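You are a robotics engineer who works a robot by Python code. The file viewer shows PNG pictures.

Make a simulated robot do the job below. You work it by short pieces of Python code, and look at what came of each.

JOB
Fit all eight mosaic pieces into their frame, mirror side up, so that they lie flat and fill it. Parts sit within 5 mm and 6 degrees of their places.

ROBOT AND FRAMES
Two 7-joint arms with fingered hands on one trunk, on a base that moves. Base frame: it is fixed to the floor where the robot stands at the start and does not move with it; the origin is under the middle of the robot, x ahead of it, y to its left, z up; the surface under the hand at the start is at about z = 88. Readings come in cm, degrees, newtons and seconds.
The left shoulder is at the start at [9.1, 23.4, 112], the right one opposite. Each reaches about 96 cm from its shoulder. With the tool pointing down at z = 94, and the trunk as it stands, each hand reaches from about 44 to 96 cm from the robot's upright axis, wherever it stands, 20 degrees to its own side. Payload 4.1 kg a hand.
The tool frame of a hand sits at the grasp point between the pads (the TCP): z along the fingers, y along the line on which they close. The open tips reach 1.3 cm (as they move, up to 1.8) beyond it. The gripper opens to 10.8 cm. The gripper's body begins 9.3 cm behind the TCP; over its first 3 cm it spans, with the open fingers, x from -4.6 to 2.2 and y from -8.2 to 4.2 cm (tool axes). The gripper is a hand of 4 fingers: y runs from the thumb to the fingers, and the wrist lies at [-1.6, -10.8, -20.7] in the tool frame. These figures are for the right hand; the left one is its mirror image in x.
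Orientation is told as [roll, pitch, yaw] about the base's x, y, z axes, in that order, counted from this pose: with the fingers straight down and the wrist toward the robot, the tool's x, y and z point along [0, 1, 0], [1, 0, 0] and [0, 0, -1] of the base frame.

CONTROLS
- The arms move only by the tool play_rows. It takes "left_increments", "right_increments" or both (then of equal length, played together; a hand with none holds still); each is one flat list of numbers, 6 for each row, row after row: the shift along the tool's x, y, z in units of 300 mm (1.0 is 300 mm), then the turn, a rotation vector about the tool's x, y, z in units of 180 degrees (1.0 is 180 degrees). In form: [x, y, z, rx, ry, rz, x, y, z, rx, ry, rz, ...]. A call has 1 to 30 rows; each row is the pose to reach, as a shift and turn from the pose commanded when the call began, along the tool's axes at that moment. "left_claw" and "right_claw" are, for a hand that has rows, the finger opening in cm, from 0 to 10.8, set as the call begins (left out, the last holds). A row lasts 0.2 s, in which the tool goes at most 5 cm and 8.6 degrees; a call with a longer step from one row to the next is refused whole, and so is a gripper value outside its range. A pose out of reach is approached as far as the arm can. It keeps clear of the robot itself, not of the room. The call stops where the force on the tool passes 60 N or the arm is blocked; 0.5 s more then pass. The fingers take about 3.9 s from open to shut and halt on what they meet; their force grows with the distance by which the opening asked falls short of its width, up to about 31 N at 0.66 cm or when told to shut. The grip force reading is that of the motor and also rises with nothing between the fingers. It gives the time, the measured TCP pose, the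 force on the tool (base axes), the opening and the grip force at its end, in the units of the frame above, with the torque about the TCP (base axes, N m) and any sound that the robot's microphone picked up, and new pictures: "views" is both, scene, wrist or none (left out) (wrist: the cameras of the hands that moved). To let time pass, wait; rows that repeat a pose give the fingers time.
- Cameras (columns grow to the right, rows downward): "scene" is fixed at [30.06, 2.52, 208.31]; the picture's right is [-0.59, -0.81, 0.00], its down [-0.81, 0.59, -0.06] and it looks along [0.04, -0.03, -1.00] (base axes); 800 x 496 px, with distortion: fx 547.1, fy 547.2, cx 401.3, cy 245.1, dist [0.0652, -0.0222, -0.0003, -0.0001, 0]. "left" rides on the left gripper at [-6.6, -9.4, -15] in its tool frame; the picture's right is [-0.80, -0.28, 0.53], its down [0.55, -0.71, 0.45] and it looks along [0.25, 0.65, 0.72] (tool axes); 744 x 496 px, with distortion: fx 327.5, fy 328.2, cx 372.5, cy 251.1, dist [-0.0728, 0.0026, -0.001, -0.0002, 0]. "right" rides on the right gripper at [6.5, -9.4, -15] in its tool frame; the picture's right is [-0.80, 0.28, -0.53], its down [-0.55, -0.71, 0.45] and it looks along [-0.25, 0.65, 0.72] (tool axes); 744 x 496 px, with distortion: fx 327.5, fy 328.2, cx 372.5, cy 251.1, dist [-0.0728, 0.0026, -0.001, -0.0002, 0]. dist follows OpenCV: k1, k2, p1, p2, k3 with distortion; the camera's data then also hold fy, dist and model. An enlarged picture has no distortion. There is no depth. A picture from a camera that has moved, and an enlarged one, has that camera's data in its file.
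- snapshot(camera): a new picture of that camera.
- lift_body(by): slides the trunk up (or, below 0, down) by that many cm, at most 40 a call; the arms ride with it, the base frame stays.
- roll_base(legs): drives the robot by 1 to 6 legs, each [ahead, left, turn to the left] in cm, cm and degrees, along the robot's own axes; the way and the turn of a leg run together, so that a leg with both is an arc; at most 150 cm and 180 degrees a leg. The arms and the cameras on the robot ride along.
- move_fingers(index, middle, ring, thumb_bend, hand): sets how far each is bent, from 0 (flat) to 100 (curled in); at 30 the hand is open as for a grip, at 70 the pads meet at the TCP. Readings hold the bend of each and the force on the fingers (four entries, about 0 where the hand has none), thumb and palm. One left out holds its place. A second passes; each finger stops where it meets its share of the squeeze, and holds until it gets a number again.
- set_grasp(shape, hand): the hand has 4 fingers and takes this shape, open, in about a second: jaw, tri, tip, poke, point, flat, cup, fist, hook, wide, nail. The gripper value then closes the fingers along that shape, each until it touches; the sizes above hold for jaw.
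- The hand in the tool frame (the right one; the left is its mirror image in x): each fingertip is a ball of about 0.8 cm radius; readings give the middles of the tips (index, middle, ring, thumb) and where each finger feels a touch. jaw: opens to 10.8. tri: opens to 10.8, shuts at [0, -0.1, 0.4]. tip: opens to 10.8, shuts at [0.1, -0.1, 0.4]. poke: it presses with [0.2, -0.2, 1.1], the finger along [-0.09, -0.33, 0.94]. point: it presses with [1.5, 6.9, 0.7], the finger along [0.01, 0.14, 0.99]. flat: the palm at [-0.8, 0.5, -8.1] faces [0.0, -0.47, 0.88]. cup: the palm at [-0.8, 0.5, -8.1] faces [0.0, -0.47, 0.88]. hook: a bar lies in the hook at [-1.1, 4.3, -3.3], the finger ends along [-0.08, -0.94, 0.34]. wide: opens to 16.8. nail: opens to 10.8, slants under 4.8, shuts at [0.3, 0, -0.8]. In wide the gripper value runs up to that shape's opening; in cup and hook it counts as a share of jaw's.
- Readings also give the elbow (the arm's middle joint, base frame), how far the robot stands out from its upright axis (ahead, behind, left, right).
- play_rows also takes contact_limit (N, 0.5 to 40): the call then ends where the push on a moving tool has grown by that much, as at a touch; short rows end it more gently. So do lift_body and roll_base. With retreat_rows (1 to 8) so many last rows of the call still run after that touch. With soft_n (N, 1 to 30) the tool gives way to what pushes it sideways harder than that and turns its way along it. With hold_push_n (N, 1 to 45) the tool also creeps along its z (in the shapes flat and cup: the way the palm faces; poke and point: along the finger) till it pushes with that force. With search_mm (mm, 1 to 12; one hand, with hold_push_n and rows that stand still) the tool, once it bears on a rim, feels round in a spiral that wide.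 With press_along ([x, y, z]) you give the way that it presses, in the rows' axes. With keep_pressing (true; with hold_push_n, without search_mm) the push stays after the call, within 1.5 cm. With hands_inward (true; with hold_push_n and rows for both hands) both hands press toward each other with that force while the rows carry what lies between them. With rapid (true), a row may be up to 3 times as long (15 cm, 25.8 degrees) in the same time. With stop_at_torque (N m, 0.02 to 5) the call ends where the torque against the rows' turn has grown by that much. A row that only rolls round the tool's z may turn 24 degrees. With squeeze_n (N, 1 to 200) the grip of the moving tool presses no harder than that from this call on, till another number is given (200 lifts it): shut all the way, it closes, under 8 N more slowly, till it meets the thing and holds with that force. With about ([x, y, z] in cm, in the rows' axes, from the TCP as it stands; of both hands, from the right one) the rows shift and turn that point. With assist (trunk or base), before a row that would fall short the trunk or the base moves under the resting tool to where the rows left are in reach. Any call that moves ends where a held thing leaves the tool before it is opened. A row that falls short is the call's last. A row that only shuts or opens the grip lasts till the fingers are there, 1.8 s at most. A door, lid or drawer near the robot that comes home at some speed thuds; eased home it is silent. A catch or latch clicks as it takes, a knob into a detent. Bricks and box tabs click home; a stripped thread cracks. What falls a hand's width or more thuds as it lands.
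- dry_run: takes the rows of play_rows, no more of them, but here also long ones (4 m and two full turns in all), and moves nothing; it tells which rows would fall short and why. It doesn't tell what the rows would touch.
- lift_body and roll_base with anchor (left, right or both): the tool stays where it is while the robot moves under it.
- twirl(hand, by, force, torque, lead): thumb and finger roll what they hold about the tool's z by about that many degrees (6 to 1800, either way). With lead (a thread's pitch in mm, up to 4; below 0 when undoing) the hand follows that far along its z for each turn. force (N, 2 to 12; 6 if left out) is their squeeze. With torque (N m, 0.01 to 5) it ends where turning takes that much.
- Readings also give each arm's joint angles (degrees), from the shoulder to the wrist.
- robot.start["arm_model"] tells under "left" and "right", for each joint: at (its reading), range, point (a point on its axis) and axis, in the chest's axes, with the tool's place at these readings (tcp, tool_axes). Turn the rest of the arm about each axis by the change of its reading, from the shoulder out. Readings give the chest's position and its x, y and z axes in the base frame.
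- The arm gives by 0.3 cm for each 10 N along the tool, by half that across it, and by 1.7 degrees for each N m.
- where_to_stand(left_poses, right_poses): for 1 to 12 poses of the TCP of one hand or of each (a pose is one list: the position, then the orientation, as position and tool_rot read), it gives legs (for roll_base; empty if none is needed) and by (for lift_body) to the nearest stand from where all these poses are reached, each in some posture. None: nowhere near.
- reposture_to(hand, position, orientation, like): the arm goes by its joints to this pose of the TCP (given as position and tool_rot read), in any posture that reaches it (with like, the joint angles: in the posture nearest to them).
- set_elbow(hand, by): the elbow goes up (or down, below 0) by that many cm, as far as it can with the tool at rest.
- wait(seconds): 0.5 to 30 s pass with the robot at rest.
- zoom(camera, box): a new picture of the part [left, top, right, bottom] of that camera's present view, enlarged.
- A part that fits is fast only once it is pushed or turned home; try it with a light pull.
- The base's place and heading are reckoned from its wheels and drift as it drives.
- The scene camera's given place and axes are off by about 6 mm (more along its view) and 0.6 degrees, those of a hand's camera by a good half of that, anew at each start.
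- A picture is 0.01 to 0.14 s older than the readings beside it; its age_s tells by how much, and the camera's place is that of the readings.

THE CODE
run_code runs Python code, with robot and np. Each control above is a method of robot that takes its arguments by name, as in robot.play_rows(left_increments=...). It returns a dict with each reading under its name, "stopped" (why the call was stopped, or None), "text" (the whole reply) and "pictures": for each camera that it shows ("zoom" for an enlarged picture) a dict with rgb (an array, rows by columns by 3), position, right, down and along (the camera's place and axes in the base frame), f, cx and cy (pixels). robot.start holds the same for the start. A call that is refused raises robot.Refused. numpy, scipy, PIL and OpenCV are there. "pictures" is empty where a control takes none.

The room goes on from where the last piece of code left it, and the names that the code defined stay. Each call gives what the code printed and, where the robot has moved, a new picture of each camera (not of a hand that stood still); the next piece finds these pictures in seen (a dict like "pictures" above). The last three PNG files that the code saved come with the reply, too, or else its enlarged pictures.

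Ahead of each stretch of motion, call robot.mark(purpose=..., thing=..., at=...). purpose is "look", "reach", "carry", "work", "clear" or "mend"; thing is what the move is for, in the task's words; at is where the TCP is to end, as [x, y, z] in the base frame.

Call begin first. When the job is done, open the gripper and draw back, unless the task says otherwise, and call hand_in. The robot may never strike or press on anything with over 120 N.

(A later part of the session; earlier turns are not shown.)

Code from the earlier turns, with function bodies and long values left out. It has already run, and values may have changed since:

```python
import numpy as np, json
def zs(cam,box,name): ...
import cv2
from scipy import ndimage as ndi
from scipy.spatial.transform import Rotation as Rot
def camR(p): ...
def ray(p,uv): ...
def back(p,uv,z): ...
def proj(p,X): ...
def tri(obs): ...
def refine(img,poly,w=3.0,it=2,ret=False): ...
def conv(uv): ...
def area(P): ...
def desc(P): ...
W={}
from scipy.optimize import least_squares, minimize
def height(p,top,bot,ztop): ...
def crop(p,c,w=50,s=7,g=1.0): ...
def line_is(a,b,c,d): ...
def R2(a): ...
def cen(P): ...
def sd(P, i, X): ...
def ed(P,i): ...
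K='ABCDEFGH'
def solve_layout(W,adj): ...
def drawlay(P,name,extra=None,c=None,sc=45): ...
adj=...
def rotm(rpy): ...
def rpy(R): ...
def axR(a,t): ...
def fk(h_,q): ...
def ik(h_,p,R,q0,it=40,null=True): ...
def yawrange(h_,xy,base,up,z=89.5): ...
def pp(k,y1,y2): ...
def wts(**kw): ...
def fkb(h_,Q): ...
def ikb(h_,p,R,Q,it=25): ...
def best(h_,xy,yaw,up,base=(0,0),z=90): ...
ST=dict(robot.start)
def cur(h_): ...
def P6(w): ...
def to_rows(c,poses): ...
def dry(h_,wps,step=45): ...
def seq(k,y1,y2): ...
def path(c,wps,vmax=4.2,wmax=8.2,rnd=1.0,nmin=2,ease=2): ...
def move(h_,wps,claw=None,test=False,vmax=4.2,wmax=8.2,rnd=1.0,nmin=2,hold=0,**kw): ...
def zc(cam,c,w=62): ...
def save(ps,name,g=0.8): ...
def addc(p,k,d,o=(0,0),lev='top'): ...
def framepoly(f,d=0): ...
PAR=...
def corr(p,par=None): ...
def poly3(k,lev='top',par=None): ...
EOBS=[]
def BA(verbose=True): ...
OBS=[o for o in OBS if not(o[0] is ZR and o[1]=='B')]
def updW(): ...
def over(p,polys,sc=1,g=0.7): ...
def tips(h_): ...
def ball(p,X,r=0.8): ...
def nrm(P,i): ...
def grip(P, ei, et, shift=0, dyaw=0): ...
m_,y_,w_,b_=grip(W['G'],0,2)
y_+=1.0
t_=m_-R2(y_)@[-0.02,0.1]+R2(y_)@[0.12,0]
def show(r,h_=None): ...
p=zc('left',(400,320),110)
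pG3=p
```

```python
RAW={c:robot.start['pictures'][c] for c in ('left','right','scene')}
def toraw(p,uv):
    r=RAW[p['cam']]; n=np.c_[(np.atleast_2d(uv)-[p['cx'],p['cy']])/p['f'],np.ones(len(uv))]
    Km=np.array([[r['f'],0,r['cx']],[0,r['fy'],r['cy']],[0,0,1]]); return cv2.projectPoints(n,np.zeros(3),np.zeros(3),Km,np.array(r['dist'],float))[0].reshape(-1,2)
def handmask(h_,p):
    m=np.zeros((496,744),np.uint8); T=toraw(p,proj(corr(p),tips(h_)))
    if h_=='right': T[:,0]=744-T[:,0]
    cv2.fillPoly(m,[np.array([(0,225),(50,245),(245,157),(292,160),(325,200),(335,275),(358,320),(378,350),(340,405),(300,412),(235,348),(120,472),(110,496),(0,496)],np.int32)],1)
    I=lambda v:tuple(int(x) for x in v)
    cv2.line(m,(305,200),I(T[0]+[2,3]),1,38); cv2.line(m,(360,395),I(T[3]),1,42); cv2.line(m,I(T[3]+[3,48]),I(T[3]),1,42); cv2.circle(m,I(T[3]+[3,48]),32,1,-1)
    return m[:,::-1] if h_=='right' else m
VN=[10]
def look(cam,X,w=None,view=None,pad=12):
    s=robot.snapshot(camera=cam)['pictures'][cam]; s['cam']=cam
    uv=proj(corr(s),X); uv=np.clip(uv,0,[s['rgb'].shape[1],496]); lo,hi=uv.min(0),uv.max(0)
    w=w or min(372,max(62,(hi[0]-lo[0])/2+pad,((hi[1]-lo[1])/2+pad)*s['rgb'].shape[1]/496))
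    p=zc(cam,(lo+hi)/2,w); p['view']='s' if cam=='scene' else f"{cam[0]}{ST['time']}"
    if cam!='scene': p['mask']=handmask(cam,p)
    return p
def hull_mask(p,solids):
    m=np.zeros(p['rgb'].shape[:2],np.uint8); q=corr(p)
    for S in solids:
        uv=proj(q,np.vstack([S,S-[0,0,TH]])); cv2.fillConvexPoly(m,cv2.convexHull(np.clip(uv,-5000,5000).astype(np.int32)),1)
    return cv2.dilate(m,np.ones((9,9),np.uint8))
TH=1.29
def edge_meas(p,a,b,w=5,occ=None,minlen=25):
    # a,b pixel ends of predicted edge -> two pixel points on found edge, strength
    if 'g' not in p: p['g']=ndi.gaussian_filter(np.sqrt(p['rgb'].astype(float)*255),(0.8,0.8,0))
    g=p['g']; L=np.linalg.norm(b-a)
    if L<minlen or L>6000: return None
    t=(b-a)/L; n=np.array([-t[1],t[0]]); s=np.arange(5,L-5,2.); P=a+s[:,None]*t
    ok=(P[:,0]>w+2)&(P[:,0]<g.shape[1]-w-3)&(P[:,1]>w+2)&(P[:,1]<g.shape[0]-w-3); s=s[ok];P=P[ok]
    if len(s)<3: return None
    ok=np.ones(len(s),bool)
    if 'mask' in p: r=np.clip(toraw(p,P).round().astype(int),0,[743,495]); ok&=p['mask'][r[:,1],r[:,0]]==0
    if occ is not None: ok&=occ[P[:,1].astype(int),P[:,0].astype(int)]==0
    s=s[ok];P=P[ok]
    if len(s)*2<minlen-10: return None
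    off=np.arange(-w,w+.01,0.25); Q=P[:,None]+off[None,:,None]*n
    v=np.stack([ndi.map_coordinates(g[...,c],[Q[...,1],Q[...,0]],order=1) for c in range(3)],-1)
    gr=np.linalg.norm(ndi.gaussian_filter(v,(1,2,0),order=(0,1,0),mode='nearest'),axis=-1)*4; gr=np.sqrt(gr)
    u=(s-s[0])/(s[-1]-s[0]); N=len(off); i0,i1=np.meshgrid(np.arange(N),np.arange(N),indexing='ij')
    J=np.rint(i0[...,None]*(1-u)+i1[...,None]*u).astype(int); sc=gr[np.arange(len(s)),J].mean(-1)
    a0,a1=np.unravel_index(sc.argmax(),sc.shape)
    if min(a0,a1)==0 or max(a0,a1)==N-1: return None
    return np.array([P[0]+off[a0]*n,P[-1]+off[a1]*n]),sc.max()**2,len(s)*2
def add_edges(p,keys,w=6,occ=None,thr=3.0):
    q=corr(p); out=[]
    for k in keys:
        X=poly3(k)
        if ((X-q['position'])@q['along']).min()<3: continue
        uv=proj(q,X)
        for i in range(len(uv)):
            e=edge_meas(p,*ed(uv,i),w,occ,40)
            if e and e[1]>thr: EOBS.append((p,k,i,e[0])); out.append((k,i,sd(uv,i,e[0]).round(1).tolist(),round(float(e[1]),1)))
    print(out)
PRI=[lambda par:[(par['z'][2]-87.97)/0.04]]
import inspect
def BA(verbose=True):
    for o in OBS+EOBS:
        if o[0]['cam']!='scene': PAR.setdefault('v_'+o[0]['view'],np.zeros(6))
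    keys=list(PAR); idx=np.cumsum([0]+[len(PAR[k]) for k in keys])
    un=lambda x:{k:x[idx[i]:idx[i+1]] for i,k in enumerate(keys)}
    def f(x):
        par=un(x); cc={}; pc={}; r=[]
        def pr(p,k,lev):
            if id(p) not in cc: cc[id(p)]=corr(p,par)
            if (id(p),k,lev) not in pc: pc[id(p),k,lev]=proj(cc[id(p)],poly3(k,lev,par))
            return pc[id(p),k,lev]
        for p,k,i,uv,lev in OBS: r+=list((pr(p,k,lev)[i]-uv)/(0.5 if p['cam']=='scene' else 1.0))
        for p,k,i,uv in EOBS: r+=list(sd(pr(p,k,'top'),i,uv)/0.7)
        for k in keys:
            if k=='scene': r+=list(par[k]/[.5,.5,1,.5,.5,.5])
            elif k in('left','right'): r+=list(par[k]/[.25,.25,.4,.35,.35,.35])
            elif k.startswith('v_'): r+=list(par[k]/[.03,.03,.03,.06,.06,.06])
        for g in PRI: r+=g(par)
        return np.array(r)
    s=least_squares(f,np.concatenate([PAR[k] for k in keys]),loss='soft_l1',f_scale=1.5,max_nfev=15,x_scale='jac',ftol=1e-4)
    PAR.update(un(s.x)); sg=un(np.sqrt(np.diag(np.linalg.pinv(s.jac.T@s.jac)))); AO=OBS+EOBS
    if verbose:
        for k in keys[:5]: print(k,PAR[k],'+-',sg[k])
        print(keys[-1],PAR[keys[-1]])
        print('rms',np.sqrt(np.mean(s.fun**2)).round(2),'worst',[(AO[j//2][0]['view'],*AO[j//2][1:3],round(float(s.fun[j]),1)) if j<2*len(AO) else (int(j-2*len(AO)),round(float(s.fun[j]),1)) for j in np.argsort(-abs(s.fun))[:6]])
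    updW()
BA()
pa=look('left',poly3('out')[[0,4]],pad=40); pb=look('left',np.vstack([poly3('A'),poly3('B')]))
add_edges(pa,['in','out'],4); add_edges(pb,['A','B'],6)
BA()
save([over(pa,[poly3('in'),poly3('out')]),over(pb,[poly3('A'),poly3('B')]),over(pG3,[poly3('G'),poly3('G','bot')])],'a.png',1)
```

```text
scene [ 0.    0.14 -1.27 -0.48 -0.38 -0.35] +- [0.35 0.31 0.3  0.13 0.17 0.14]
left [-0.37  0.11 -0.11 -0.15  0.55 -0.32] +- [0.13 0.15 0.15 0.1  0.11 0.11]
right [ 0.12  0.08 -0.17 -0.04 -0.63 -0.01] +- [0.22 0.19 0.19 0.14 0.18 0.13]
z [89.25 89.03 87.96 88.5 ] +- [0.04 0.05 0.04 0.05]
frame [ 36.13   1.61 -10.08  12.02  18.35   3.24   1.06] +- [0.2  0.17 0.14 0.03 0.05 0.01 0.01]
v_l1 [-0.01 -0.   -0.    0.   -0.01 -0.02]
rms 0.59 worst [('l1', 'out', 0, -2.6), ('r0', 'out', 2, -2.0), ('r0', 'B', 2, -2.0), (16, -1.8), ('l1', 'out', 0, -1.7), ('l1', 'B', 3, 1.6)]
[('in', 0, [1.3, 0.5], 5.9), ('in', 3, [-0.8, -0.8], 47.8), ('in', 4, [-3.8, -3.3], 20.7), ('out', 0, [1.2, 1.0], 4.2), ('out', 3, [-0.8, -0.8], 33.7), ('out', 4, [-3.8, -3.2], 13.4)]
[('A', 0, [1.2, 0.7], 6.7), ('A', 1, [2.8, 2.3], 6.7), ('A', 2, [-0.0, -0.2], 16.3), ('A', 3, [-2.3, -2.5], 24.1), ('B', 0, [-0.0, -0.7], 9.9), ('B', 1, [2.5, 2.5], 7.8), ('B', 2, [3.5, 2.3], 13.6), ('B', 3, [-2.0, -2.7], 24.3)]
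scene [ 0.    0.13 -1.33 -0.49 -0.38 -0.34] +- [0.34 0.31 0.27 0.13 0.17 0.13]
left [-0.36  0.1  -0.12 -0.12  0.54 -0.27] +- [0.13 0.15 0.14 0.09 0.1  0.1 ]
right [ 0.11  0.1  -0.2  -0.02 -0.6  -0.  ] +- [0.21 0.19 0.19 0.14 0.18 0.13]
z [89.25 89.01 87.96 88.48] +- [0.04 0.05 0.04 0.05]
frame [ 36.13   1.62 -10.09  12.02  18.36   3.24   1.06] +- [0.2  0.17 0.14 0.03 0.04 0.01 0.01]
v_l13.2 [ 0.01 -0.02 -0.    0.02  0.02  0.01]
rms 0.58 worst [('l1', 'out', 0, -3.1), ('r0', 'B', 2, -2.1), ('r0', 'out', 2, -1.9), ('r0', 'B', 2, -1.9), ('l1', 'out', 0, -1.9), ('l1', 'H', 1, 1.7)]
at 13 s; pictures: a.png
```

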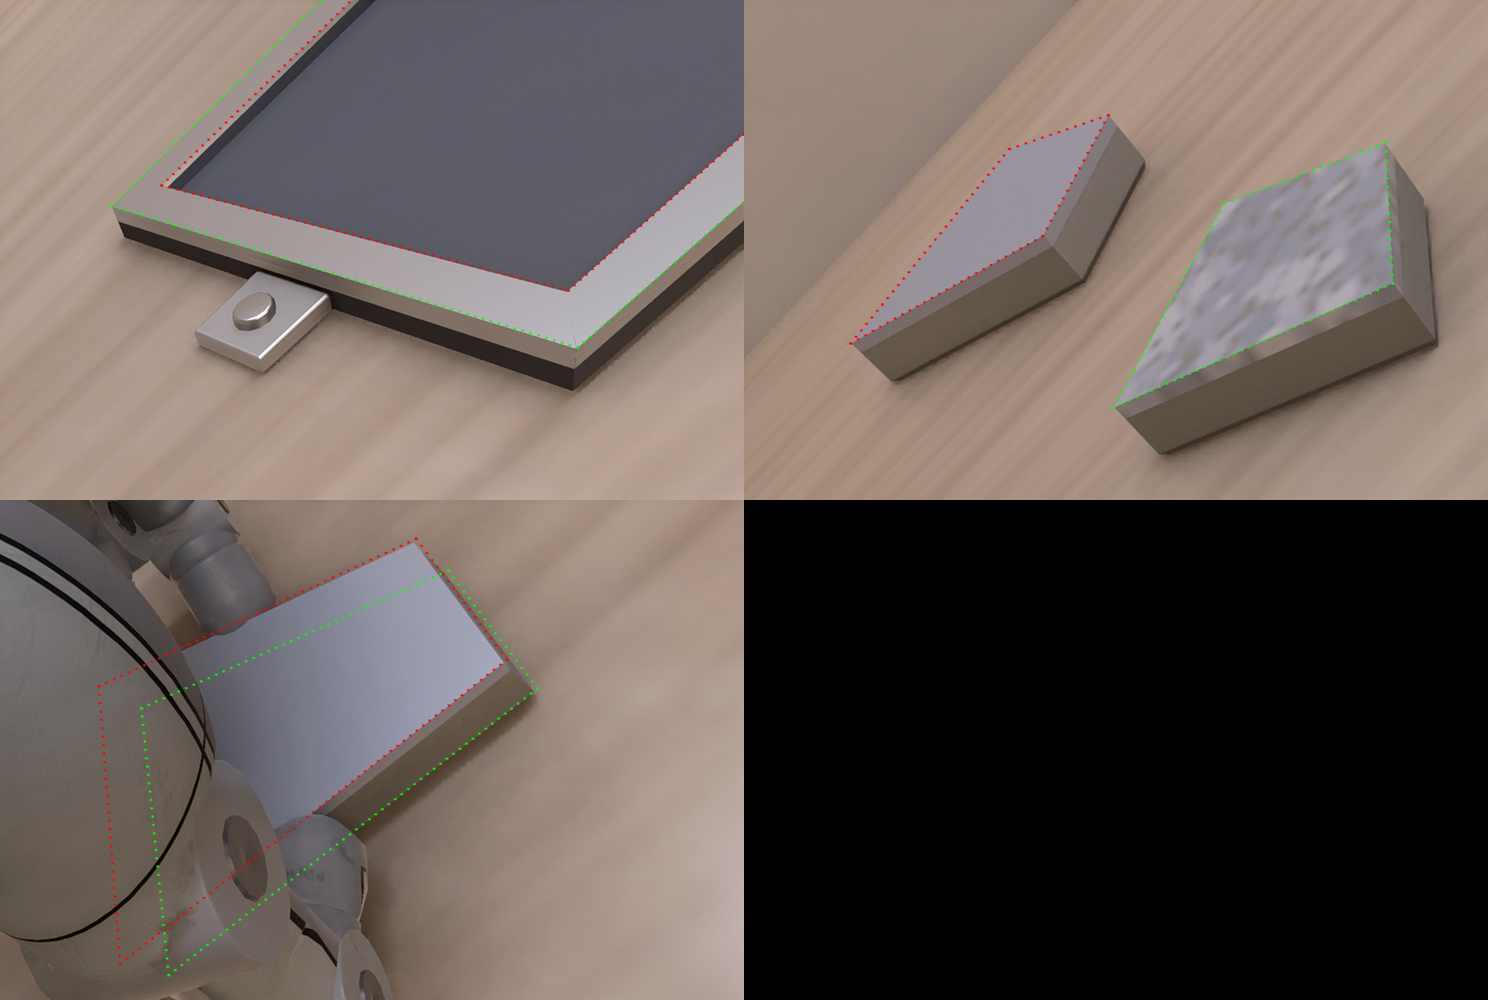

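```python
sl,LAY=solve_layout(W,adj); print(sl.x[-2:])
SH={k:W[k]-cen(W[k]) for k in K}                     # shapes as they first lay
POSE={k:np.r_[cen(W[k]),PAR['z'][0],0,0,0] for k in K}  # x,y,ztop,rx,ry,yaw
def goals():
    global sl,LAY,GOAL,SH
    sl,LAY=solve_layout(W,adj); SH={k:W[k]-cen(W[k]) for k in K}
    GOAL={k:np.r_[sl.x[3*i:3*i+2],PAR['z'][3]+TH,0,0,sl.x[3*i+2]] for i,k in enumerate(K)}
goals()
def E3(e): return Rot.from_euler('xyz',e,degrees=True).as_matrix()
def solid(k,po,d=0): return np.c_[SH[k],np.full(len(SH[k]),-d)]@E3(po[3:]).T+po[:3]
def segs(k,po,q,sel=None,bottom=True):
    T=solid(k,po);B=solid(k,po,TH); n=len(T)
    if sel is None:
        vis=[np.r_[nrm(T[:,:2],i),0]@(q['position']-T[i])/np.linalg.norm(q['position']-T[i])>0.12 for i in range(n)]
        sel=[('t',i) for i in range(n)]+([('b',i) for i in range(n) if vis[i]]+[('v',i) for i in range(n) if vis[i] or vis[i-1]] if bottom else [])
    return np.array([ed(T,i) if s=='t' else ed(B,i) if s=='b' else [T[i],B[i]] for s,i in sel]),sel
def fit(k,p,po,dof=(0,1,5),occ=None,rng_=(0.3,4),bottom=True,verbose=True,coarse=True):
    q=corr(p); po=np.array(po,float); S,sel=segs(k,po,q,None,bottom); dof=list(dof); po0=po.copy()
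    g=np.sqrt(p['rgb'].astype(float)*255); H_,W_=g.shape[:2]
    ts=[np.linspace(.06,.94,max(3,int(np.linalg.norm(s[1]-s[0])*8))) for s in S]; ei=np.concatenate([[j]*len(t) for j,t in enumerate(ts)]); tt=np.concatenate(ts)[:,None]
    def pts(x):
        U=proj(q,segs(k,x,q,sel)[0].reshape(-1,3)).reshape(-1,2,2); d=U[:,1]-U[:,0]; n=np.c_[-d[:,1],d[:,0]]/np.linalg.norm(d,axis=1)[:,None]
        return U[ei,0]+tt*d[ei],n[ei]
    P,_=pts(po); ok=(P[:,0]>3)&(P[:,0]<W_-4)&(P[:,1]>3)&(P[:,1]<H_-4); Pi=np.clip(P.astype(int),0,[W_-1,H_-1])
    if 'mask' in p: r=np.clip(toraw(p,P).round().astype(int),0,[743,495]); ok&=p['mask'][r[:,1],r[:,0]]==0
    if occ is not None: ok&=occ[Pi[:,1],Pi[:,0]]==0
    sg=np.array([rng_[0],rng_[0],rng_[0]*.3,rng_[1],rng_[1],rng_[1]])*np.isin(np.arange(6),dof)
    if coarse:
        rg=np.random.default_rng(1); pop=po+rg.normal(size=(500,6))*sg*.6
        for bl in (5,4,3,3,2,2,1.5,1.2):
            gx=ndi.gaussian_filter(g,(bl,bl,0),order=(0,1,0)); gy=ndi.gaussian_filter(g,(bl,bl,0),order=(1,0,0))
            def score(x):
                P,n=pts(x); P=np.clip(np.rint(P[ok]).astype(int),0,[W_-1,H_-1]); n=n[ok]
                return np.sqrt(np.linalg.norm(gx[P[:,1],P[:,0]]*n[:,:1]+gy[P[:,1],P[:,0]]*n[:,1:],axis=1)).mean()
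            sc=np.array([score(x) for x in pop]); el=pop[np.argsort(-sc)[:25]]; po=el[0].copy()
            pop=np.vstack([el,el[rg.integers(0,12,250)]+0.6*(el[rg.integers(0,25,250)]-el[rg.integers(0,25,250)])])
    for w in (4,3):
        U=proj(q,segs(k,po,q,sel)[0].reshape(-1,3)).reshape(-1,2,2); M=[(j,edge_meas(p,*U[j],w,occ)) for j in range(len(U))]; M=[(j,e) for j,e in M if e and e[1]>1.5]
        def f(d):
            x=po.copy(); x[dof]=d; U=proj(q,segs(k,x,q,sel)[0].reshape(-1,3)).reshape(-1,2,2)
            return np.concatenate([sd(U[j],0,e[0])*min(1,np.sqrt(e[2]/100))*(1 if sel[j][0]=='t' else .6) for j,e in M]+[(d-po0[dof])/sg[dof]*.5])
        s=least_squares(f,po[dof],loss='soft_l1'); po[dof]=s.x
    if verbose: print('fit',k,po,'d',po-po0,'+-',np.sqrt(np.diag(np.linalg.pinv(s.jac.T@s.jac)))*.6,[f"{sel[j][0]}{sel[j][1]}:{abs(s.fun[2*n:2*n+2]).max():.1f}" for n,(j,e) in enumerate(M)])
    return po
HOLD={}
def sethold(h_,k,po):
    c=cur(h_); R=rotm(c[3:]); HOLD[h_]=(k,R.T@(po[:3]-c[:3]),R.T@E3(po[3:])); print('in hand',HOLD[h_][1],'tilt',np.degrees(HOLD[h_][2][:2,2]))
def held(h_):
    k,t,Rr=HOLD[h_]; c=cur(h_); R=rotm(c[3:]); return np.r_[c[:3]+R@t,Rot.from_matrix(R@Rr).as_euler('xyz',degrees=True)]
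def tcp_for(h_,po,near,level=False):
    k,t,Rr=HOLD[h_]; R=E3(po[3:])@Rr.T; e=rpy(R)
    if not level: e[:2]=0; R=rotm(e)
    e[2]+=360*round((near-e[2])/360); return np.r_[po[:3]-R@t,e]
def goal(k,dx=0,dy=0,dz=0,da=0): return GOAL[k]+np.r_[R2(PAR['frame'][2])@[dx,dy],dz,0,0,da]
def err(k,po): d=po-GOAL[k]; return np.r_[R2(-PAR['frame'][2])@d[:2],d[2],(d[5]+180)%360-180]
pG3['mask']=handmask('left',pG3); pG3['view']='l13.2'
po=fit('G',pG3,POSE['G']); sethold('left','G',po)
tg=tcp_for('left',goal('G',.4,.4,1.3),-19); c=cur('left'); print(tg)
def mark(pu,w,thing='mosaic piece'): robot.mark(purpose=pu,thing=thing,at=[float(x) for x in w[:3]])
def up(w,z): w=P6(w).copy(); w[2]=z; return w
mark('carry',tcp_for('left',goal('G'),-19))
r=move('left',[up(c,93),up(tg,93),tg],vmax=3.2,squeeze_n=11)
p=look('left',solid('G',held('left')),pad=25)
po=fit('G',p,held('left'),dof=range(6),rng_=(.15,4)); print(err('G',po))
save([over(p,[solid('G',po),solid('G',po,TH),poly3('in'),poly3('out')])],'a.png',1)
```

```text
[0.11 0.19]
fit G [35.39 28.56 89.25  0.    0.    0.13] d [0.   0.04 0.   0.   0.   0.13] +- [0.01 0.01 0.16] ['t0:1.0', 't1:0.4', 't2:0.7', 'b2:0.1', 'v2:0.2']
in hand [ 0.37 -0.24 -0.86] tilt [ 0.1 -0.1]
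[ 31.97  -2.8   90.21   0.     0.   -18.19]
t 17.3 stopped None
  left {'position': [32.15, -2.84, 90.34], 'tool_rot': [0.1, -0.3, -18.0], 'force': [-0.5, -0.3, -0.9], 'torque': [0.0, 0.04, 0.0], 'finger_gap': 3.46, 'grasp_force': 10.7, 'finger forces': [9.7, 0.0, 0.0, 0.1, 9.8, 0.0], 'fingertips': [[-0.18, 2.47, -0.75], [0.06, -2.57, -0.9]], 'touch': [[-0.16, 1.91, -0.78], None, None, [0.19, -1.95, -0.81]], 'joint angles': [8.6, 19.1, -79.4, 123.2, -22.3, -89.3, 62.9], 'elbow': [13.59, 33.29, 101.29]}
fit G [32.09 -2.33 91.17 -0.84  0.02  2.56] d [ 0.06  0.09 -0.03 -0.69  0.39 -1.07] +- [0.03 0.01 0.05 0.59 0.45 0.33] ['t0:0.3', 't1:0.2', 't2:0.2', 'b2:0.5', 'v2:0.2']
[ 0.62  0.49  1.4  -0.88]
at 17 s; pictures: scene, left, a.png
```

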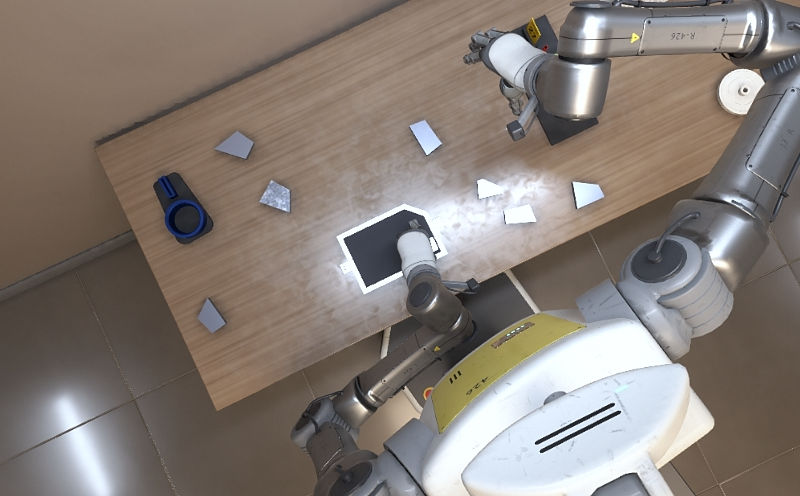

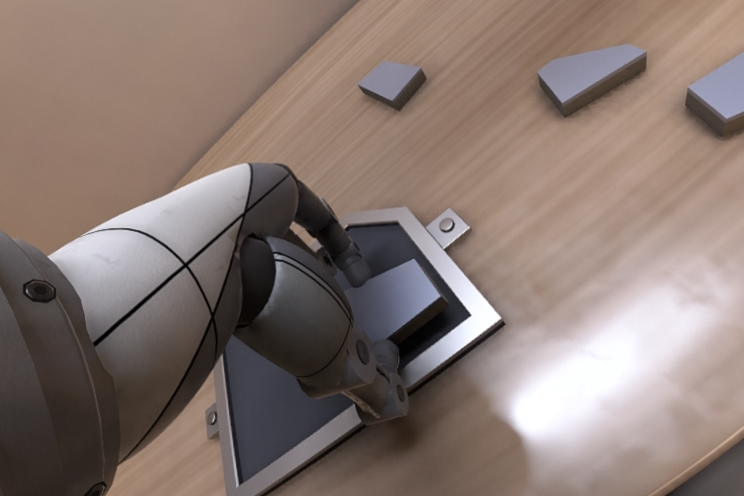

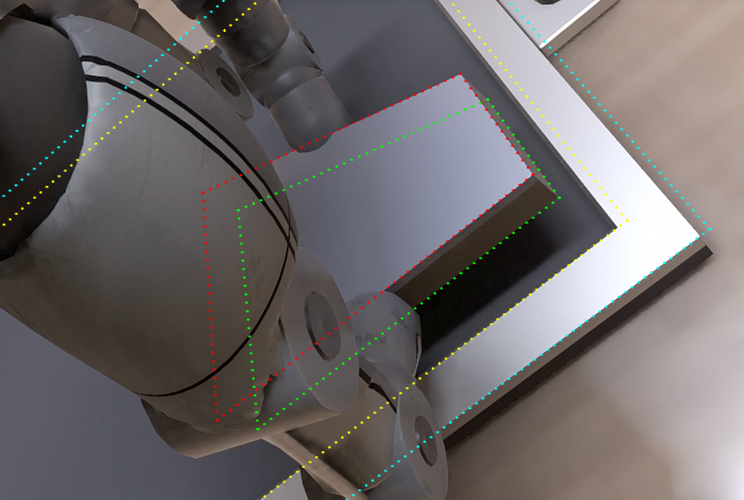

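```python
pG=p
VS=np.array([.12,.12,.12,.15,.15,.15])
def BA(verbose=True):
    for o in OBS+EOBS:
        if o[0]['cam']!='scene': PAR.setdefault('v_'+o[0]['view'],np.zeros(6))
    used={'v_'+o[0]['view'] for o in OBS+EOBS}
    keys=[k for k in PAR if not k.startswith('v_') or k in used]; idx=np.cumsum([0]+[len(PAR[k]) for k in keys])
    un=lambda x:{k:x[idx[i]:idx[i+1]] for i,k in enumerate(keys)}
    def f(x):
        par=un(x); cc={}; pc={}; r=[]
        def pr(p,k,lev):
            if id(p) not in cc: cc[id(p)]=corr(p,par)
            if (id(p),k,lev) not in pc: pc[id(p),k,lev]=proj(cc[id(p)],poly3(k,lev,par))
            return pc[id(p),k,lev]
        for p,k,i,uv,lev in OBS: r+=list((pr(p,k,lev)[i]-uv)/(0.5 if p['cam']=='scene' else 1.0))
        for p,k,i,uv in EOBS: r+=list(sd(pr(p,k,'top'),i,uv)/0.7)
        for k in keys:
            if k=='scene': r+=list(par[k]/[.5,.5,1,.5,.5,.5])
            elif k in('left','right'): r+=list(par[k]/[.25,.25,.4,.35,.35,.35])
            elif k.startswith('v_'): r+=list(par[k]/VS)
        for g in PRI: r+=g(par)
        return np.array(r)
    s=least_squares(f,np.concatenate([PAR[k] for k in keys]),loss='soft_l1',f_scale=1.5,max_nfev=15,x_scale='jac',ftol=1e-4)
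    PAR.update(un(s.x)); sg=un(np.sqrt(np.diag(np.linalg.pinv(s.jac.T@s.jac)))); AO=OBS+EOBS
    if verbose:
        for k in keys:
            if k not in K: print(k,PAR[k],'+-',sg[k])
        print('rms',np.sqrt(np.mean(s.fun**2)).round(2),'worst',[(AO[j//2][0]['view'],*AO[j//2][1:3],round(float(s.fun[j]),1)) if j<2*len(AO) else (int(j-2*len(AO)),round(float(s.fun[j]),1)) for j in np.argsort(-abs(s.fun))[:6]])
    updW()
def locate(ps,polys,occ=(),verbose=True):
    # find this view's own small pose error from known top outlines
    key='v_'+ps[0]['view']; d=np.zeros(6); D=[]
    for p in ps:
        p['occ']=hull_mask(p,occ); q=corr(p); X=[];Y=[]
        for P in polys:
            for i in range(len(P)):
                a,b=ed(P,i); t=np.linspace(.04,.96,int(np.linalg.norm(b-a)*5))[:,None]; X.append(a+t*(b-a)); Y.append(a+(t+.01)*(b-a))
        X=np.vstack(X);Y=np.vstack(Y); U=proj(q,X); H_,W_=p['rgb'].shape[:2]
        ok=(U[:,0]>10)&(U[:,0]<W_-10)&(U[:,1]>10)&(U[:,1]<H_-10)&((X-q['position'])@q['along']>3); X,Y,U=X[ok],Y[ok],U[ok]
        if len(X)==0: continue
        r=np.clip(toraw(p,U).round().astype(int),0,[743,495]); ok=(p['mask'][r[:,1],r[:,0]]==0)&(p['occ'][U[:,1].astype(int),U[:,0].astype(int)]==0); X,Y,U=X[ok],Y[ok],U[ok]
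        if len(X)==0: continue
        t=proj(q,Y)-U; D.append((p,X,np.c_[-t[:,1],t[:,0]]/np.linalg.norm(t,axis=1)[:,None]))
    rg=np.random.default_rng(0); pop=rg.normal(size=(600,6))*VS*1.3
    for bl in (5,4,3,2,2,1.5):
        G=[(ndi.gaussian_filter(g,(bl,bl,0),order=(0,1,0)),ndi.gaussian_filter(g,(bl,bl,0),order=(1,0,0))) for g in [np.sqrt(x[0]['rgb'].astype(float)*255) for x in D]]
        def score(x):
            PAR[key]=x; s=0
            for (p,X,n),(gx,gy) in zip(D,G):
                P=np.clip(np.rint(proj(corr(p),X)).astype(int),0,[gx.shape[1]-1,gx.shape[0]-1]); s+=np.sqrt(np.linalg.norm(gx[P[:,1],P[:,0]]*n[:,:1]+gy[P[:,1],P[:,0]]*n[:,1:],axis=1)).sum()
            return s
        sc=np.array([score(x) for x in pop]); el=pop[np.argsort(-sc)[:25]]; d=el[0].copy()
        pop=np.vstack([el,el[rg.integers(0,12,200)]+0.6*(el[rg.integers(0,25,200)]-el[rg.integers(0,25,200)])])
    for w in (4,3):
        PAR[key]=d; M=[]
        for p,_,_ in D:
            q=corr(p)
            for j,P in enumerate(polys):
                for i in range(len(P)):
                    if ((ed(P,i)-q['position'])@q['along']).min()<2: continue
                    e=edge_meas(p,*proj(q,ed(P,i)),w,p['occ'],40)
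                    if e and e[1]>2.5: M.append((p,j,i,e[0]))
        def f(x):
            PAR[key]=x; return np.concatenate([sd(proj(corr(p),ed(polys[j],i)),0,uv)/.7 for p,j,i,uv in M]+[x/VS])
        s=least_squares(f,d,loss='soft_l1'); d=s.x; PAR[key]=d
    if verbose: print('view',key,d,[f"{j}.{i}:{abs(s.fun[2*n:2*n+2]).max():.1f}" for n,(p,j,i,uv) in enumerate(M)])
    return M
p1=look('left',poly3('out')[[1,2,3]]); p2=look('left',poly3('out')[[4]],w=80); p3=look('left',poly3('C')); p4=look('left',poly3('D'))
names=['in','out','C','D']
M=locate([pG,p1,p2,p3,p4],[poly3(k) for k in names],[solid('G',po)])
EOBS+=[(p_,names[j],i,uv) for p_,j,i,uv in M]; BA(); goals(); print(sl.x[-2:])
po=fit('G',pG,held('left'),dof=range(6),rng_=(.3,3)); print(err('G',po))
save([over(pG,[solid('G',po),solid('G',po,TH),poly3('in'),poly3('out')])]+[over(x,[poly3(k) for k in names]) for x in (p2,p3,p4)],'a.png',1)
```

```text
view v_l17.3 [ 0.18 -0.27 -0.16 -0.32 -0.11  0.27] ['0.2:0.7', '0.3:0.7', '1.2:0.3', '1.3:1.8', '0.1:0.3', '0.2:0.4', '0.3:1.5', '1.1:0.7', '1.2:0.3', '1.3:2.5', '0.3:2.8', '0.4:1.8', '1.3:1.7', '2.0:1.0', '2.1:2.5', '2.2:2.1', '2.3:1.4', '3.0:0.7', '3.1:1.0', '3.2:0.2', '3.3:2.1', '3.4:1.8']
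scene [-0.16  0.02 -0.81 -0.53 -0.29 -0.34] +- [0.33 0.31 0.35 0.13 0.15 0.17]
left [-0.19 -0.01 -0.07 -0.2   0.51 -0.15] +- [0.17 0.17 0.17 0.13 0.12 0.14]
right [-0.05  0.13 -0.08 -0.01 -0.52 -0.02] +- [0.2  0.2  0.21 0.18 0.23 0.18]
z [89.26 88.98 87.97 88.46] +- [0.04 0.04 0.04 0.05]
frame [ 36.13   1.57 -10.17  11.98  18.25   3.22   1.07] +- [0.22 0.18 0.17 0.04 0.05 0.01 0.01]
v_l0 [ 0.07  0.07  0.01 -0.06  0.07  0.03] +- [0.11 0.12 0.09 0.13 0.14 0.12]
v_r0 [-0.01  0.03 -0.01 -0.   -0.07 -0.  ] +- [0.12 0.12 0.12 0.14 0.16 0.14]
v_l1 [-0.05  0.04  0.07  0.08 -0.   -0.13] +- [0.08 0.08 0.07 0.1  0.09 0.09]
v_l13.2 [-0.07 -0.01  0.02  0.09  0.04 -0.03] +- [0.08 0.08 0.07 0.1  0.09 0.1 ]
v_l17.3 [ 0.01 -0.12 -0.12 -0.18 -0.04  0.1 ] +- [0.09 0.09 0.09 0.1  0.09 0.09]
rms 0.63 worst [('l1', 'out', 0, -4.6), ('l1', 'out', 4, -2.5), ('l1', 'out', 0, -2.4), ('r0', 'B', 2, -2.3), ('r0', 'B', 2, -2.2), ('l1', 'H', 1, 2.0)]
[0.11 0.2 ]
fit G [32.05 -2.56 91.18 -0.72 -0.28  2.53] d [ 0.02 -0.14 -0.02 -0.57  0.09 -1.09] +- [0.05 0.01 0.08 0.64 0.47 0.34] ['t0:0.2', 't1:0.1', 't2:0.2', 'b2:0.2', 'v2:0.2']
[ 0.61  0.26  1.43 -0.83]
at 17 s; pictures: a.png
```

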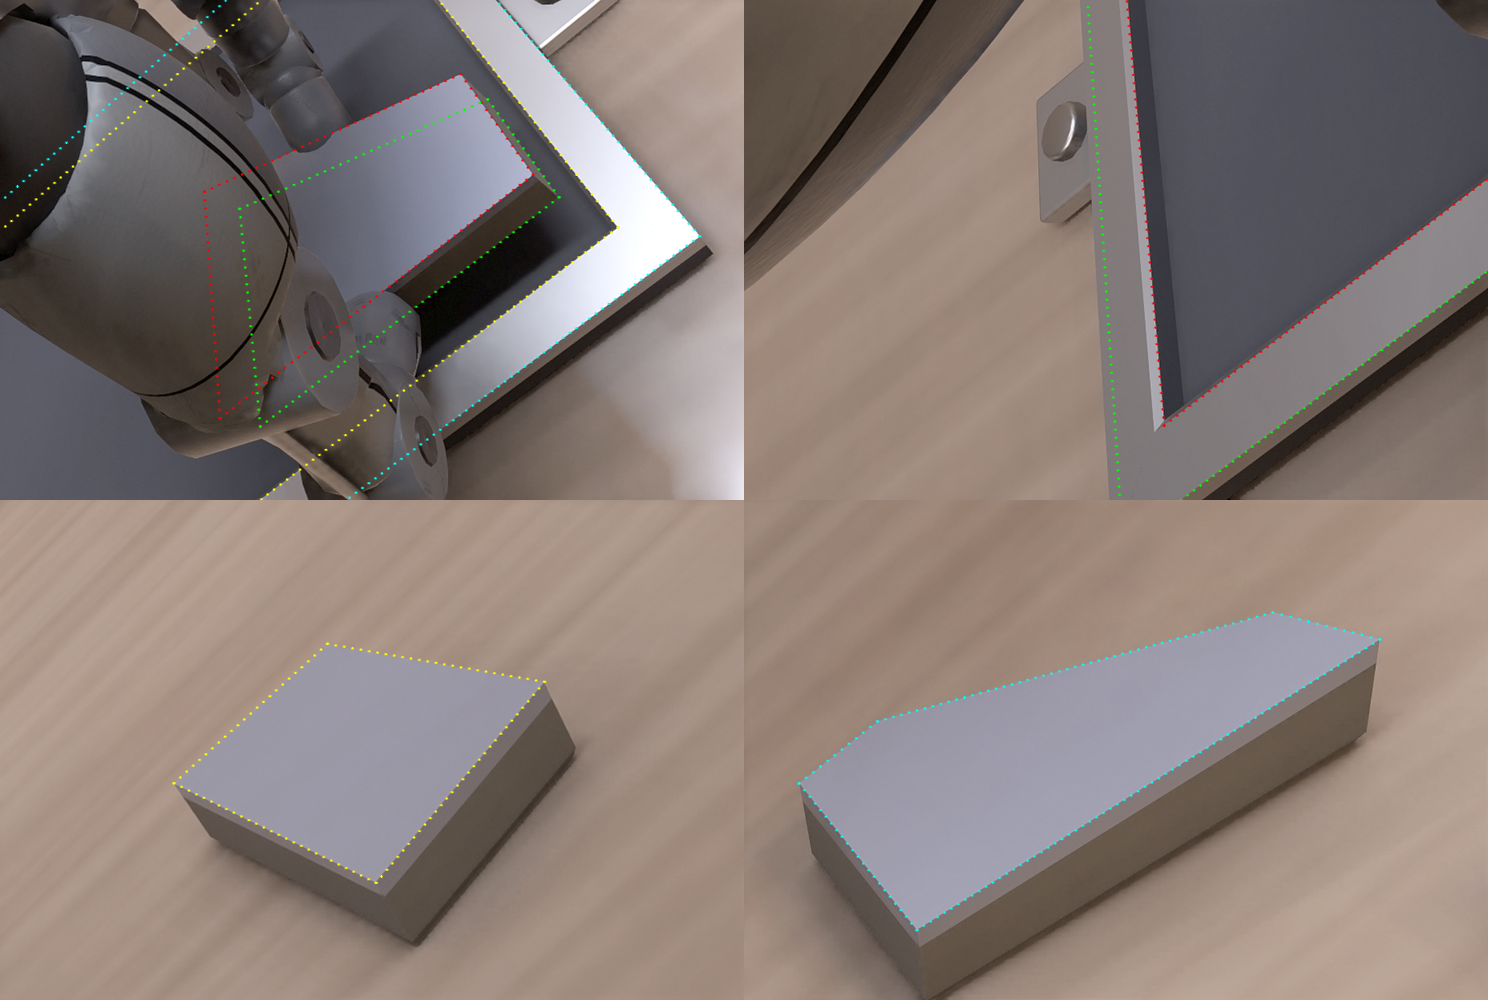

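```python
EOBS=[o for o in EOBS if not(o[0] is p2 and o[1]=='in' and o[2]==4)]
addc(p2,'in',{4:(1154,432)},(744,0)); BA(False)
EOBS=[o for o in EOBS if o[0] is not p2]; add_edges(p2,['in','out'],4,p2['occ'],2)
BA(); goals(); print(sl.x[-2:])
po=fit('G',pG,held('left'),dof=range(6),rng_=(.3,3)); print(err('G',po))
save([over(pG,[solid('G',po),solid('G',po,TH),poly3('in'),poly3('out')])]+[over(x,[poly3(k) for k in names]) for x in (p2,p1,pa)],'a.png',1)
```

```text
[('in', 3, [0.0, 0.2], 30.5), ('in', 4, [-0.0, -0.0], 20.2), ('out', 3, [0.3, 0.2], 23.3), ('out', 4, [0.3, 0.3], 9.1)]
scene [-0.11  0.06 -0.84 -0.51 -0.32 -0.31] +- [0.32 0.31 0.35 0.13 0.15 0.16]
left [-0.22  0.01 -0.03 -0.13  0.55 -0.18] +- [0.17 0.17 0.17 0.12 0.12 0.13]
right [-0.02  0.12 -0.08 -0.02 -0.53  0.01] +- [0.2  0.19 0.2  0.17 0.23 0.18]
z [89.26 88.98 87.97 88.46] +- [0.04 0.04 0.04 0.05]
frame [ 36.15   1.58 -10.17  11.98  18.28   3.23   1.06] +- [0.21 0.18 0.16 0.04 0.05 0.01 0.  ]
v_l0 [ 0.05  0.07 -0.01 -0.06  0.06  0.03] +- [0.11 0.11 0.09 0.13 0.13 0.12]
v_r0 [-0.    0.03 -0.01 -0.   -0.07  0.  ] +- [0.11 0.12 0.12 0.14 0.16 0.14]
v_l1 [-0.06  0.03  0.04  0.03 -0.03 -0.09] +- [0.08 0.07 0.07 0.09 0.09 0.09]
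v_l13.2 [-0.07 -0.03  0.    0.05  0.01  0.  ] +- [0.08 0.08 0.07 0.09 0.09 0.09]
v_l17.3 [ 0.03 -0.06 -0.04 -0.05  0.03  0.02] +- [0.09 0.09 0.08 0.09 0.09 0.09]
rms 0.57 worst [('l1', 'out', 0, -4.3), ('l1', 'out', 4, -2.6), ('r0', 'B', 2, -2.3), ('l1', 'out', 0, -2.2), ('r0', 'B', 2, -2.1), ('r0', 'out', 2, -2.0)]
[0.11 0.2 ]
fit G [32.09 -2.55 91.13 -0.53 -0.17  2.64] d [ 0.06 -0.14 -0.07 -0.38  0.2  -0.99] +- [0.05 0.01 0.08 0.64 0.47 0.34] ['t0:0.2', 't1:0.2', 't2:0.1', 'b2:0.3', 'v2:0.1']
[ 0.63  0.27  1.38 -0.76]
at 17 s; pictures: a.png
```

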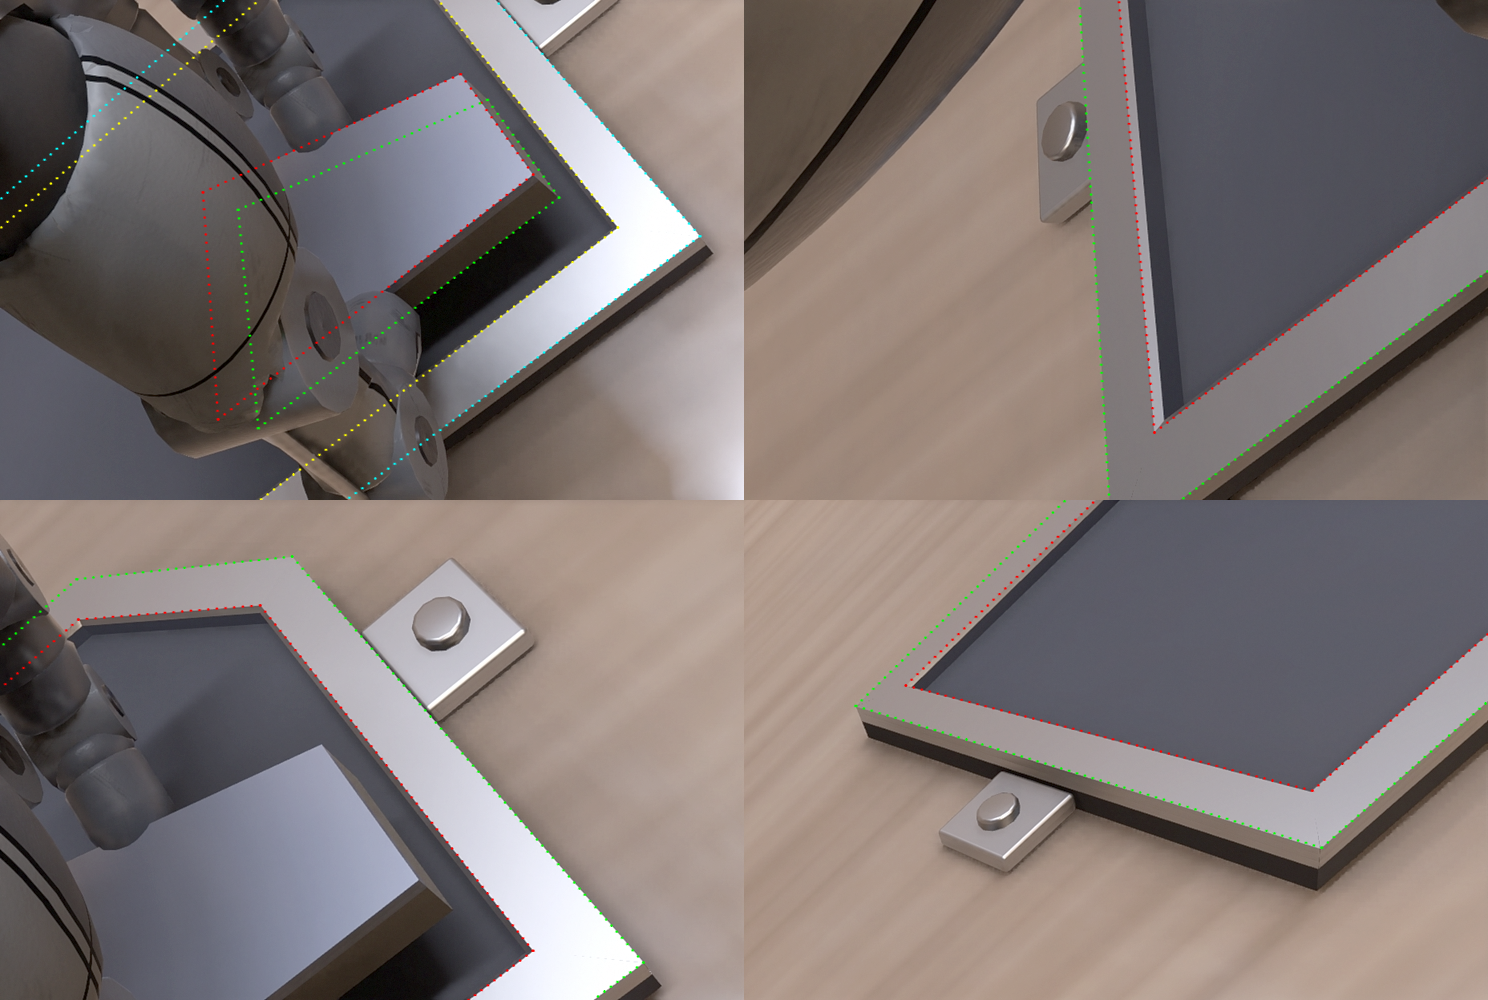

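```python
sethold('left','G',po)
def place(h_,offs,**kw):
    k=HOLD[h_][0]; y=cur(h_)[5]; kw.setdefault('vmax',0.45); kw.setdefault('contact_limit',3)
    return move(h_,[tcp_for(h_,goal(k,*o),y) for o in offs],**kw)
PLACED=[]
def frame_segs(q):
    Pi,Po=poly3('in'),poly3('out'); Pb=np.c_[framepoly(PAR['frame'],-0.1),np.full(5,PAR['z'][1]-0.1)]; out=[]
    for i in range(5):
        v=q['position']-Pi[i]; s=(v[:2]@nrm(Pi[:,:2],i))/v[2]
        out.append(ed(Po,i)); out.append(ed(Pi,i))
        if s<-0.15: out.append(ed(Pb,i))
    return out
def check(h_,dof=range(6),rng_=(.25,3),extra=[]):
    k=HOLD[h_][0]; pe=held(h_); p=look(h_,solid(k,pe),pad=30); pw=look(h_,poly3('out'),w=220)
    fs=frame_segs(corr(p)); tops=[solid(j,POSE[j]) for j in PLACED]
    locate2([p,pw],fs,tops+extra,solid(k,pe))
    po=fit(k,p,pe,dof=dof,rng_=rng_,bottom=err(k,pe)[2]>1.3); print('ERR',err(k,po),'tilt',po[3:5])
    save([over(x,[solid(k,po),solid(k,po,TH),poly3('in'),poly3('out')]+tops) for x in (p,pw)],'a.png',1)
    sethold(h_,k,po); return po
def locate2(ps,fs,tops,hs):
    key='v_'+ps[0]['view']; PAR[key]=np.zeros(6); D=[]
    SG=[(s,'f') for s in fs]+[(ed(P,i),'t') for P in tops for i in range(len(P))]
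    for p in ps:
        H_,W_=p['rgb'].shape[:2]; q=corr(p); hh=[] if hs is None else [hs]
        p['occt']=hull_mask(p,hh); m=p['occt'].copy()
        for P in tops:
            if ((P-q['position'])@q['along']).min()>2: cv2.fillConvexPoly(m,cv2.convexHull(np.clip(proj(q,np.vstack([P,P-[0,0,.78]])),-5000,5000).astype(np.int32)),1)
        p['occf']=cv2.dilate(m,np.ones((7,7),np.uint8)); X=[];Y=[];F=[]
        for (a,b),ty in SG:
            t=np.linspace(.04,.96,int(np.linalg.norm(b-a)*5))[:,None]; X.append(a+t*(b-a)); Y.append(a+(t+.01)*(b-a)); F+=[ty=='f']*len(t)
        X=np.vstack(X);Y=np.vstack(Y);F=np.array(F); U=proj(q,X)
        ok=(U[:,0]>10)&(U[:,0]<W_-10)&(U[:,1]>10)&(U[:,1]<H_-10)&((X-q['position'])@q['along']>3); X,Y,U,F=X[ok],Y[ok],U[ok],F[ok]
        if len(X)==0: continue
        r=np.clip(toraw(p,U).round().astype(int),0,[743,495]); iu=(U[:,1].astype(int),U[:,0].astype(int))
        ok=(p['mask'][r[:,1],r[:,0]]==0)&(np.where(F,p['occf'][iu],p['occt'][iu])==0); X,Y,U=X[ok],Y[ok],U[ok]
        if len(X)==0: continue
        t=proj(q,Y)-U; D.append((p,X,np.c_[-t[:,1],t[:,0]]/np.linalg.norm(t,axis=1)[:,None]))
    rg=np.random.default_rng(0); pop=rg.normal(size=(700,6))*VS*1.1
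    for bl in (5,4,3,2,2,1.5):
        G=[(ndi.gaussian_filter(g,(bl,bl,0),order=(0,1,0)),ndi.gaussian_filter(g,(bl,bl,0),order=(1,0,0))) for g in [np.sqrt(x[0]['rgb'].astype(float)*255) for x in D]]
        def score(x):
            PAR[key]=x; s=0
            for (p,X,n),(gx,gy) in zip(D,G):
                P=np.clip(np.rint(proj(corr(p),X)).astype(int),0,[gx.shape[1]-1,gx.shape[0]-1]); s+=np.sqrt(np.linalg.norm(gx[P[:,1],P[:,0]]*n[:,:1]+gy[P[:,1],P[:,0]]*n[:,1:],axis=1)).sum()
            return s*(1-0.002*np.sum((x/VS)**2))
        sc=np.array([score(x) for x in pop]); el=pop[np.argsort(-sc)[:25]]; d=el[0].copy()
        pop=np.vstack([el,el[rg.integers(0,12,200)]+0.6*(el[rg.integers(0,25,200)]-el[rg.integers(0,25,200)])])
    for w in (3,2):
        PAR[key]=d; M=[]
        for p,_,_ in D:
            q=corr(p)
            for j,(S,ty) in enumerate(SG):
                if ((S-q['position'])@q['along']).min()<2: continue
                e=edge_meas(p,*proj(q,S),w,p['occ'+ty],40)
                if e and e[1]>2.5: M.append((p,j,e[0]))
        def f(x):
            PAR[key]=x; return np.concatenate([sd(proj(corr(p),SG[j][0]),0,uv)/.7 for p,j,uv in M]+[x/VS])
        s=least_squares(f,d,loss='soft_l1'); d=s.x; PAR[key]=d
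    print('view',key,d,'n',len(M),'rms',np.sqrt(np.mean(s.fun[:-6]**2)).round(2))
r=place('left',[(.25,.2,.35),(-.15,-.15,.18)])
po=check('left')
```

```text
in hand [ 0.26 -0.14 -0.79] tilt [ 0.54 -0.05]
t 19.3 stopped stopped in row 6 (left hand): the force on the tool changed by as much as was asked; the commanded pose now lies on the row's line, as far along as the tool got
  left {'position': [31.45, -3.15, 89.17], 'tool_rot': [0.0, 0.0, -17.1], 'force': [0.0, 0.1, -0.5], 'torque': [0.01, -0.03, -0.01], 'finger_gap': 3.45, 'grasp_force': 10.9, 'finger forces': [10.2, 0.0, 0.1, 0.0, 10.2, 0.1], 'fingertips': [[-0.18, 2.47, -0.75], [0.06, -2.57, -0.9]], 'touch': [[-0.06, 1.9, -0.81], None, None, [0.04, -1.99, -0.77]], 'joint angles': [7.1, 18.7, -79.9, 121.6, -23.7, -88.2, 64.2], 'elbow': [12.44, 33.42, 101.48]}
view v_l19.3 [ 0.01 -0.02 -0.01 -0.06  0.03  0.06] n 13 rms 0.27
fit G [31.33 -2.97 89.95 -0.21  1.04  3.42] d [-0.06 -0.11 -0.01  0.31  0.9  -0.11] +- [0.06 0.01 0.09 0.63 0.56 0.36] ['t0:0.0', 't1:0.0', 't2:0.0']
ERR [-0.05 -0.28  0.2   0.03] tilt [-0.21  1.04]
in hand [ 0.13 -0.17 -0.78] tilt [0.56 0.9 ]
at 19 s; pictures: scene, left, a.png
```

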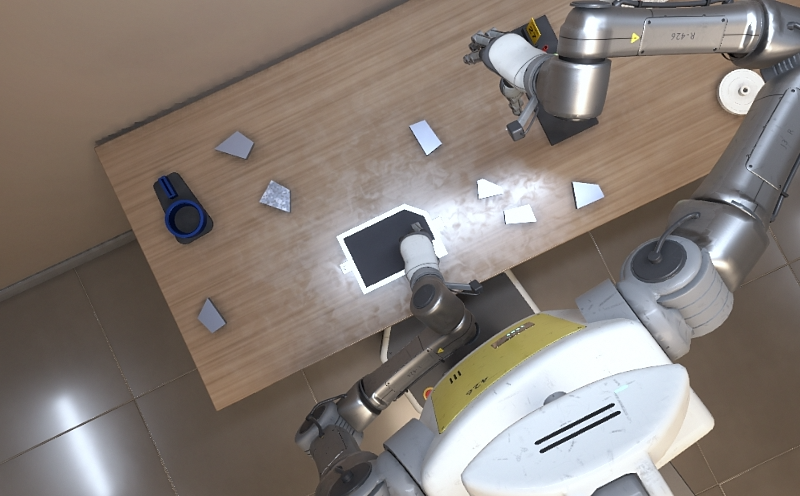

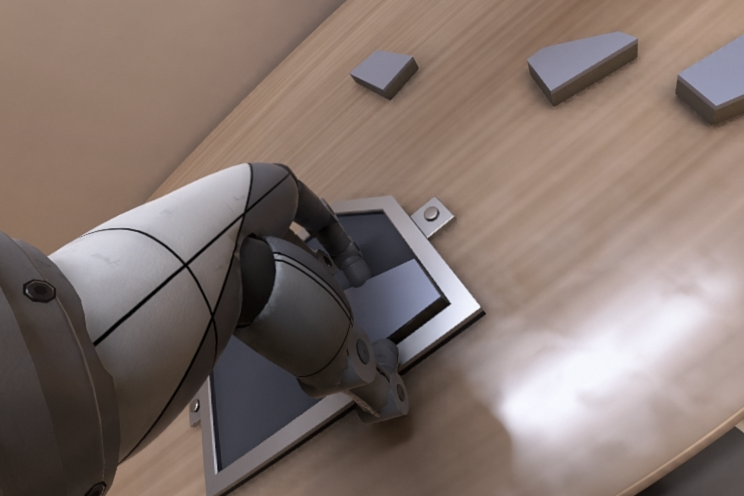

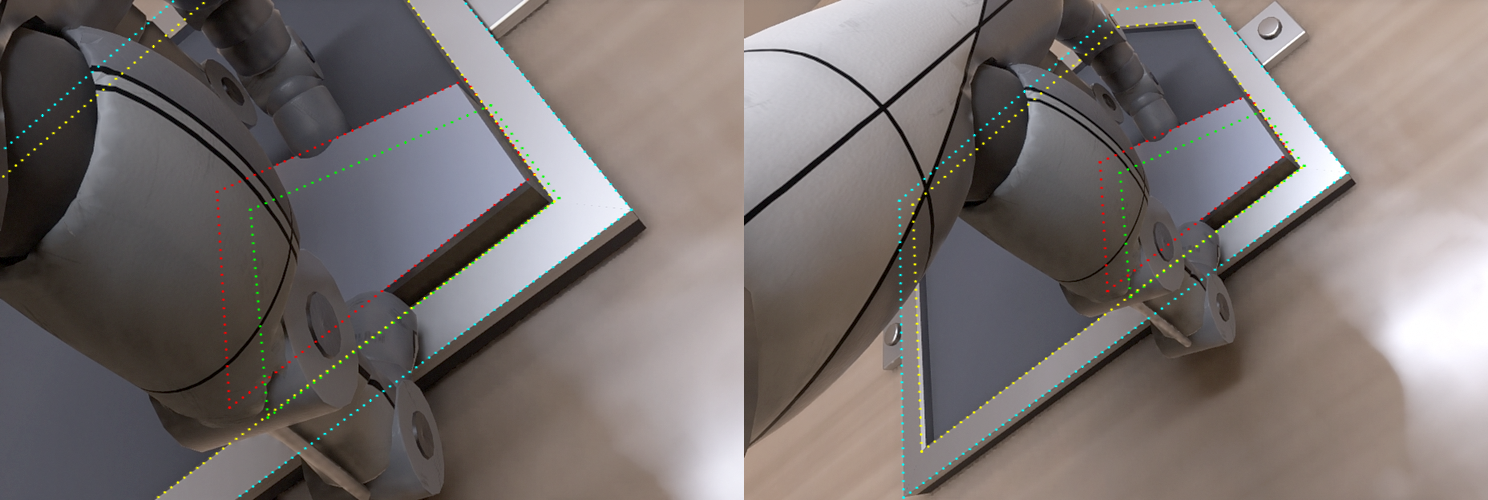

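```python
S=solid('G',po)
pz=look('left',S[[1,2]],w=45); ps_=look('scene',S[[1,2]],w=25)
save([pz,over(pz,[S,solid('G',po,TH),poly3('in')]),ps_,over(ps_,[S,poly3('in')])],'a.png',0.8)
```

```text
at 19 s; pictures: a.png
```

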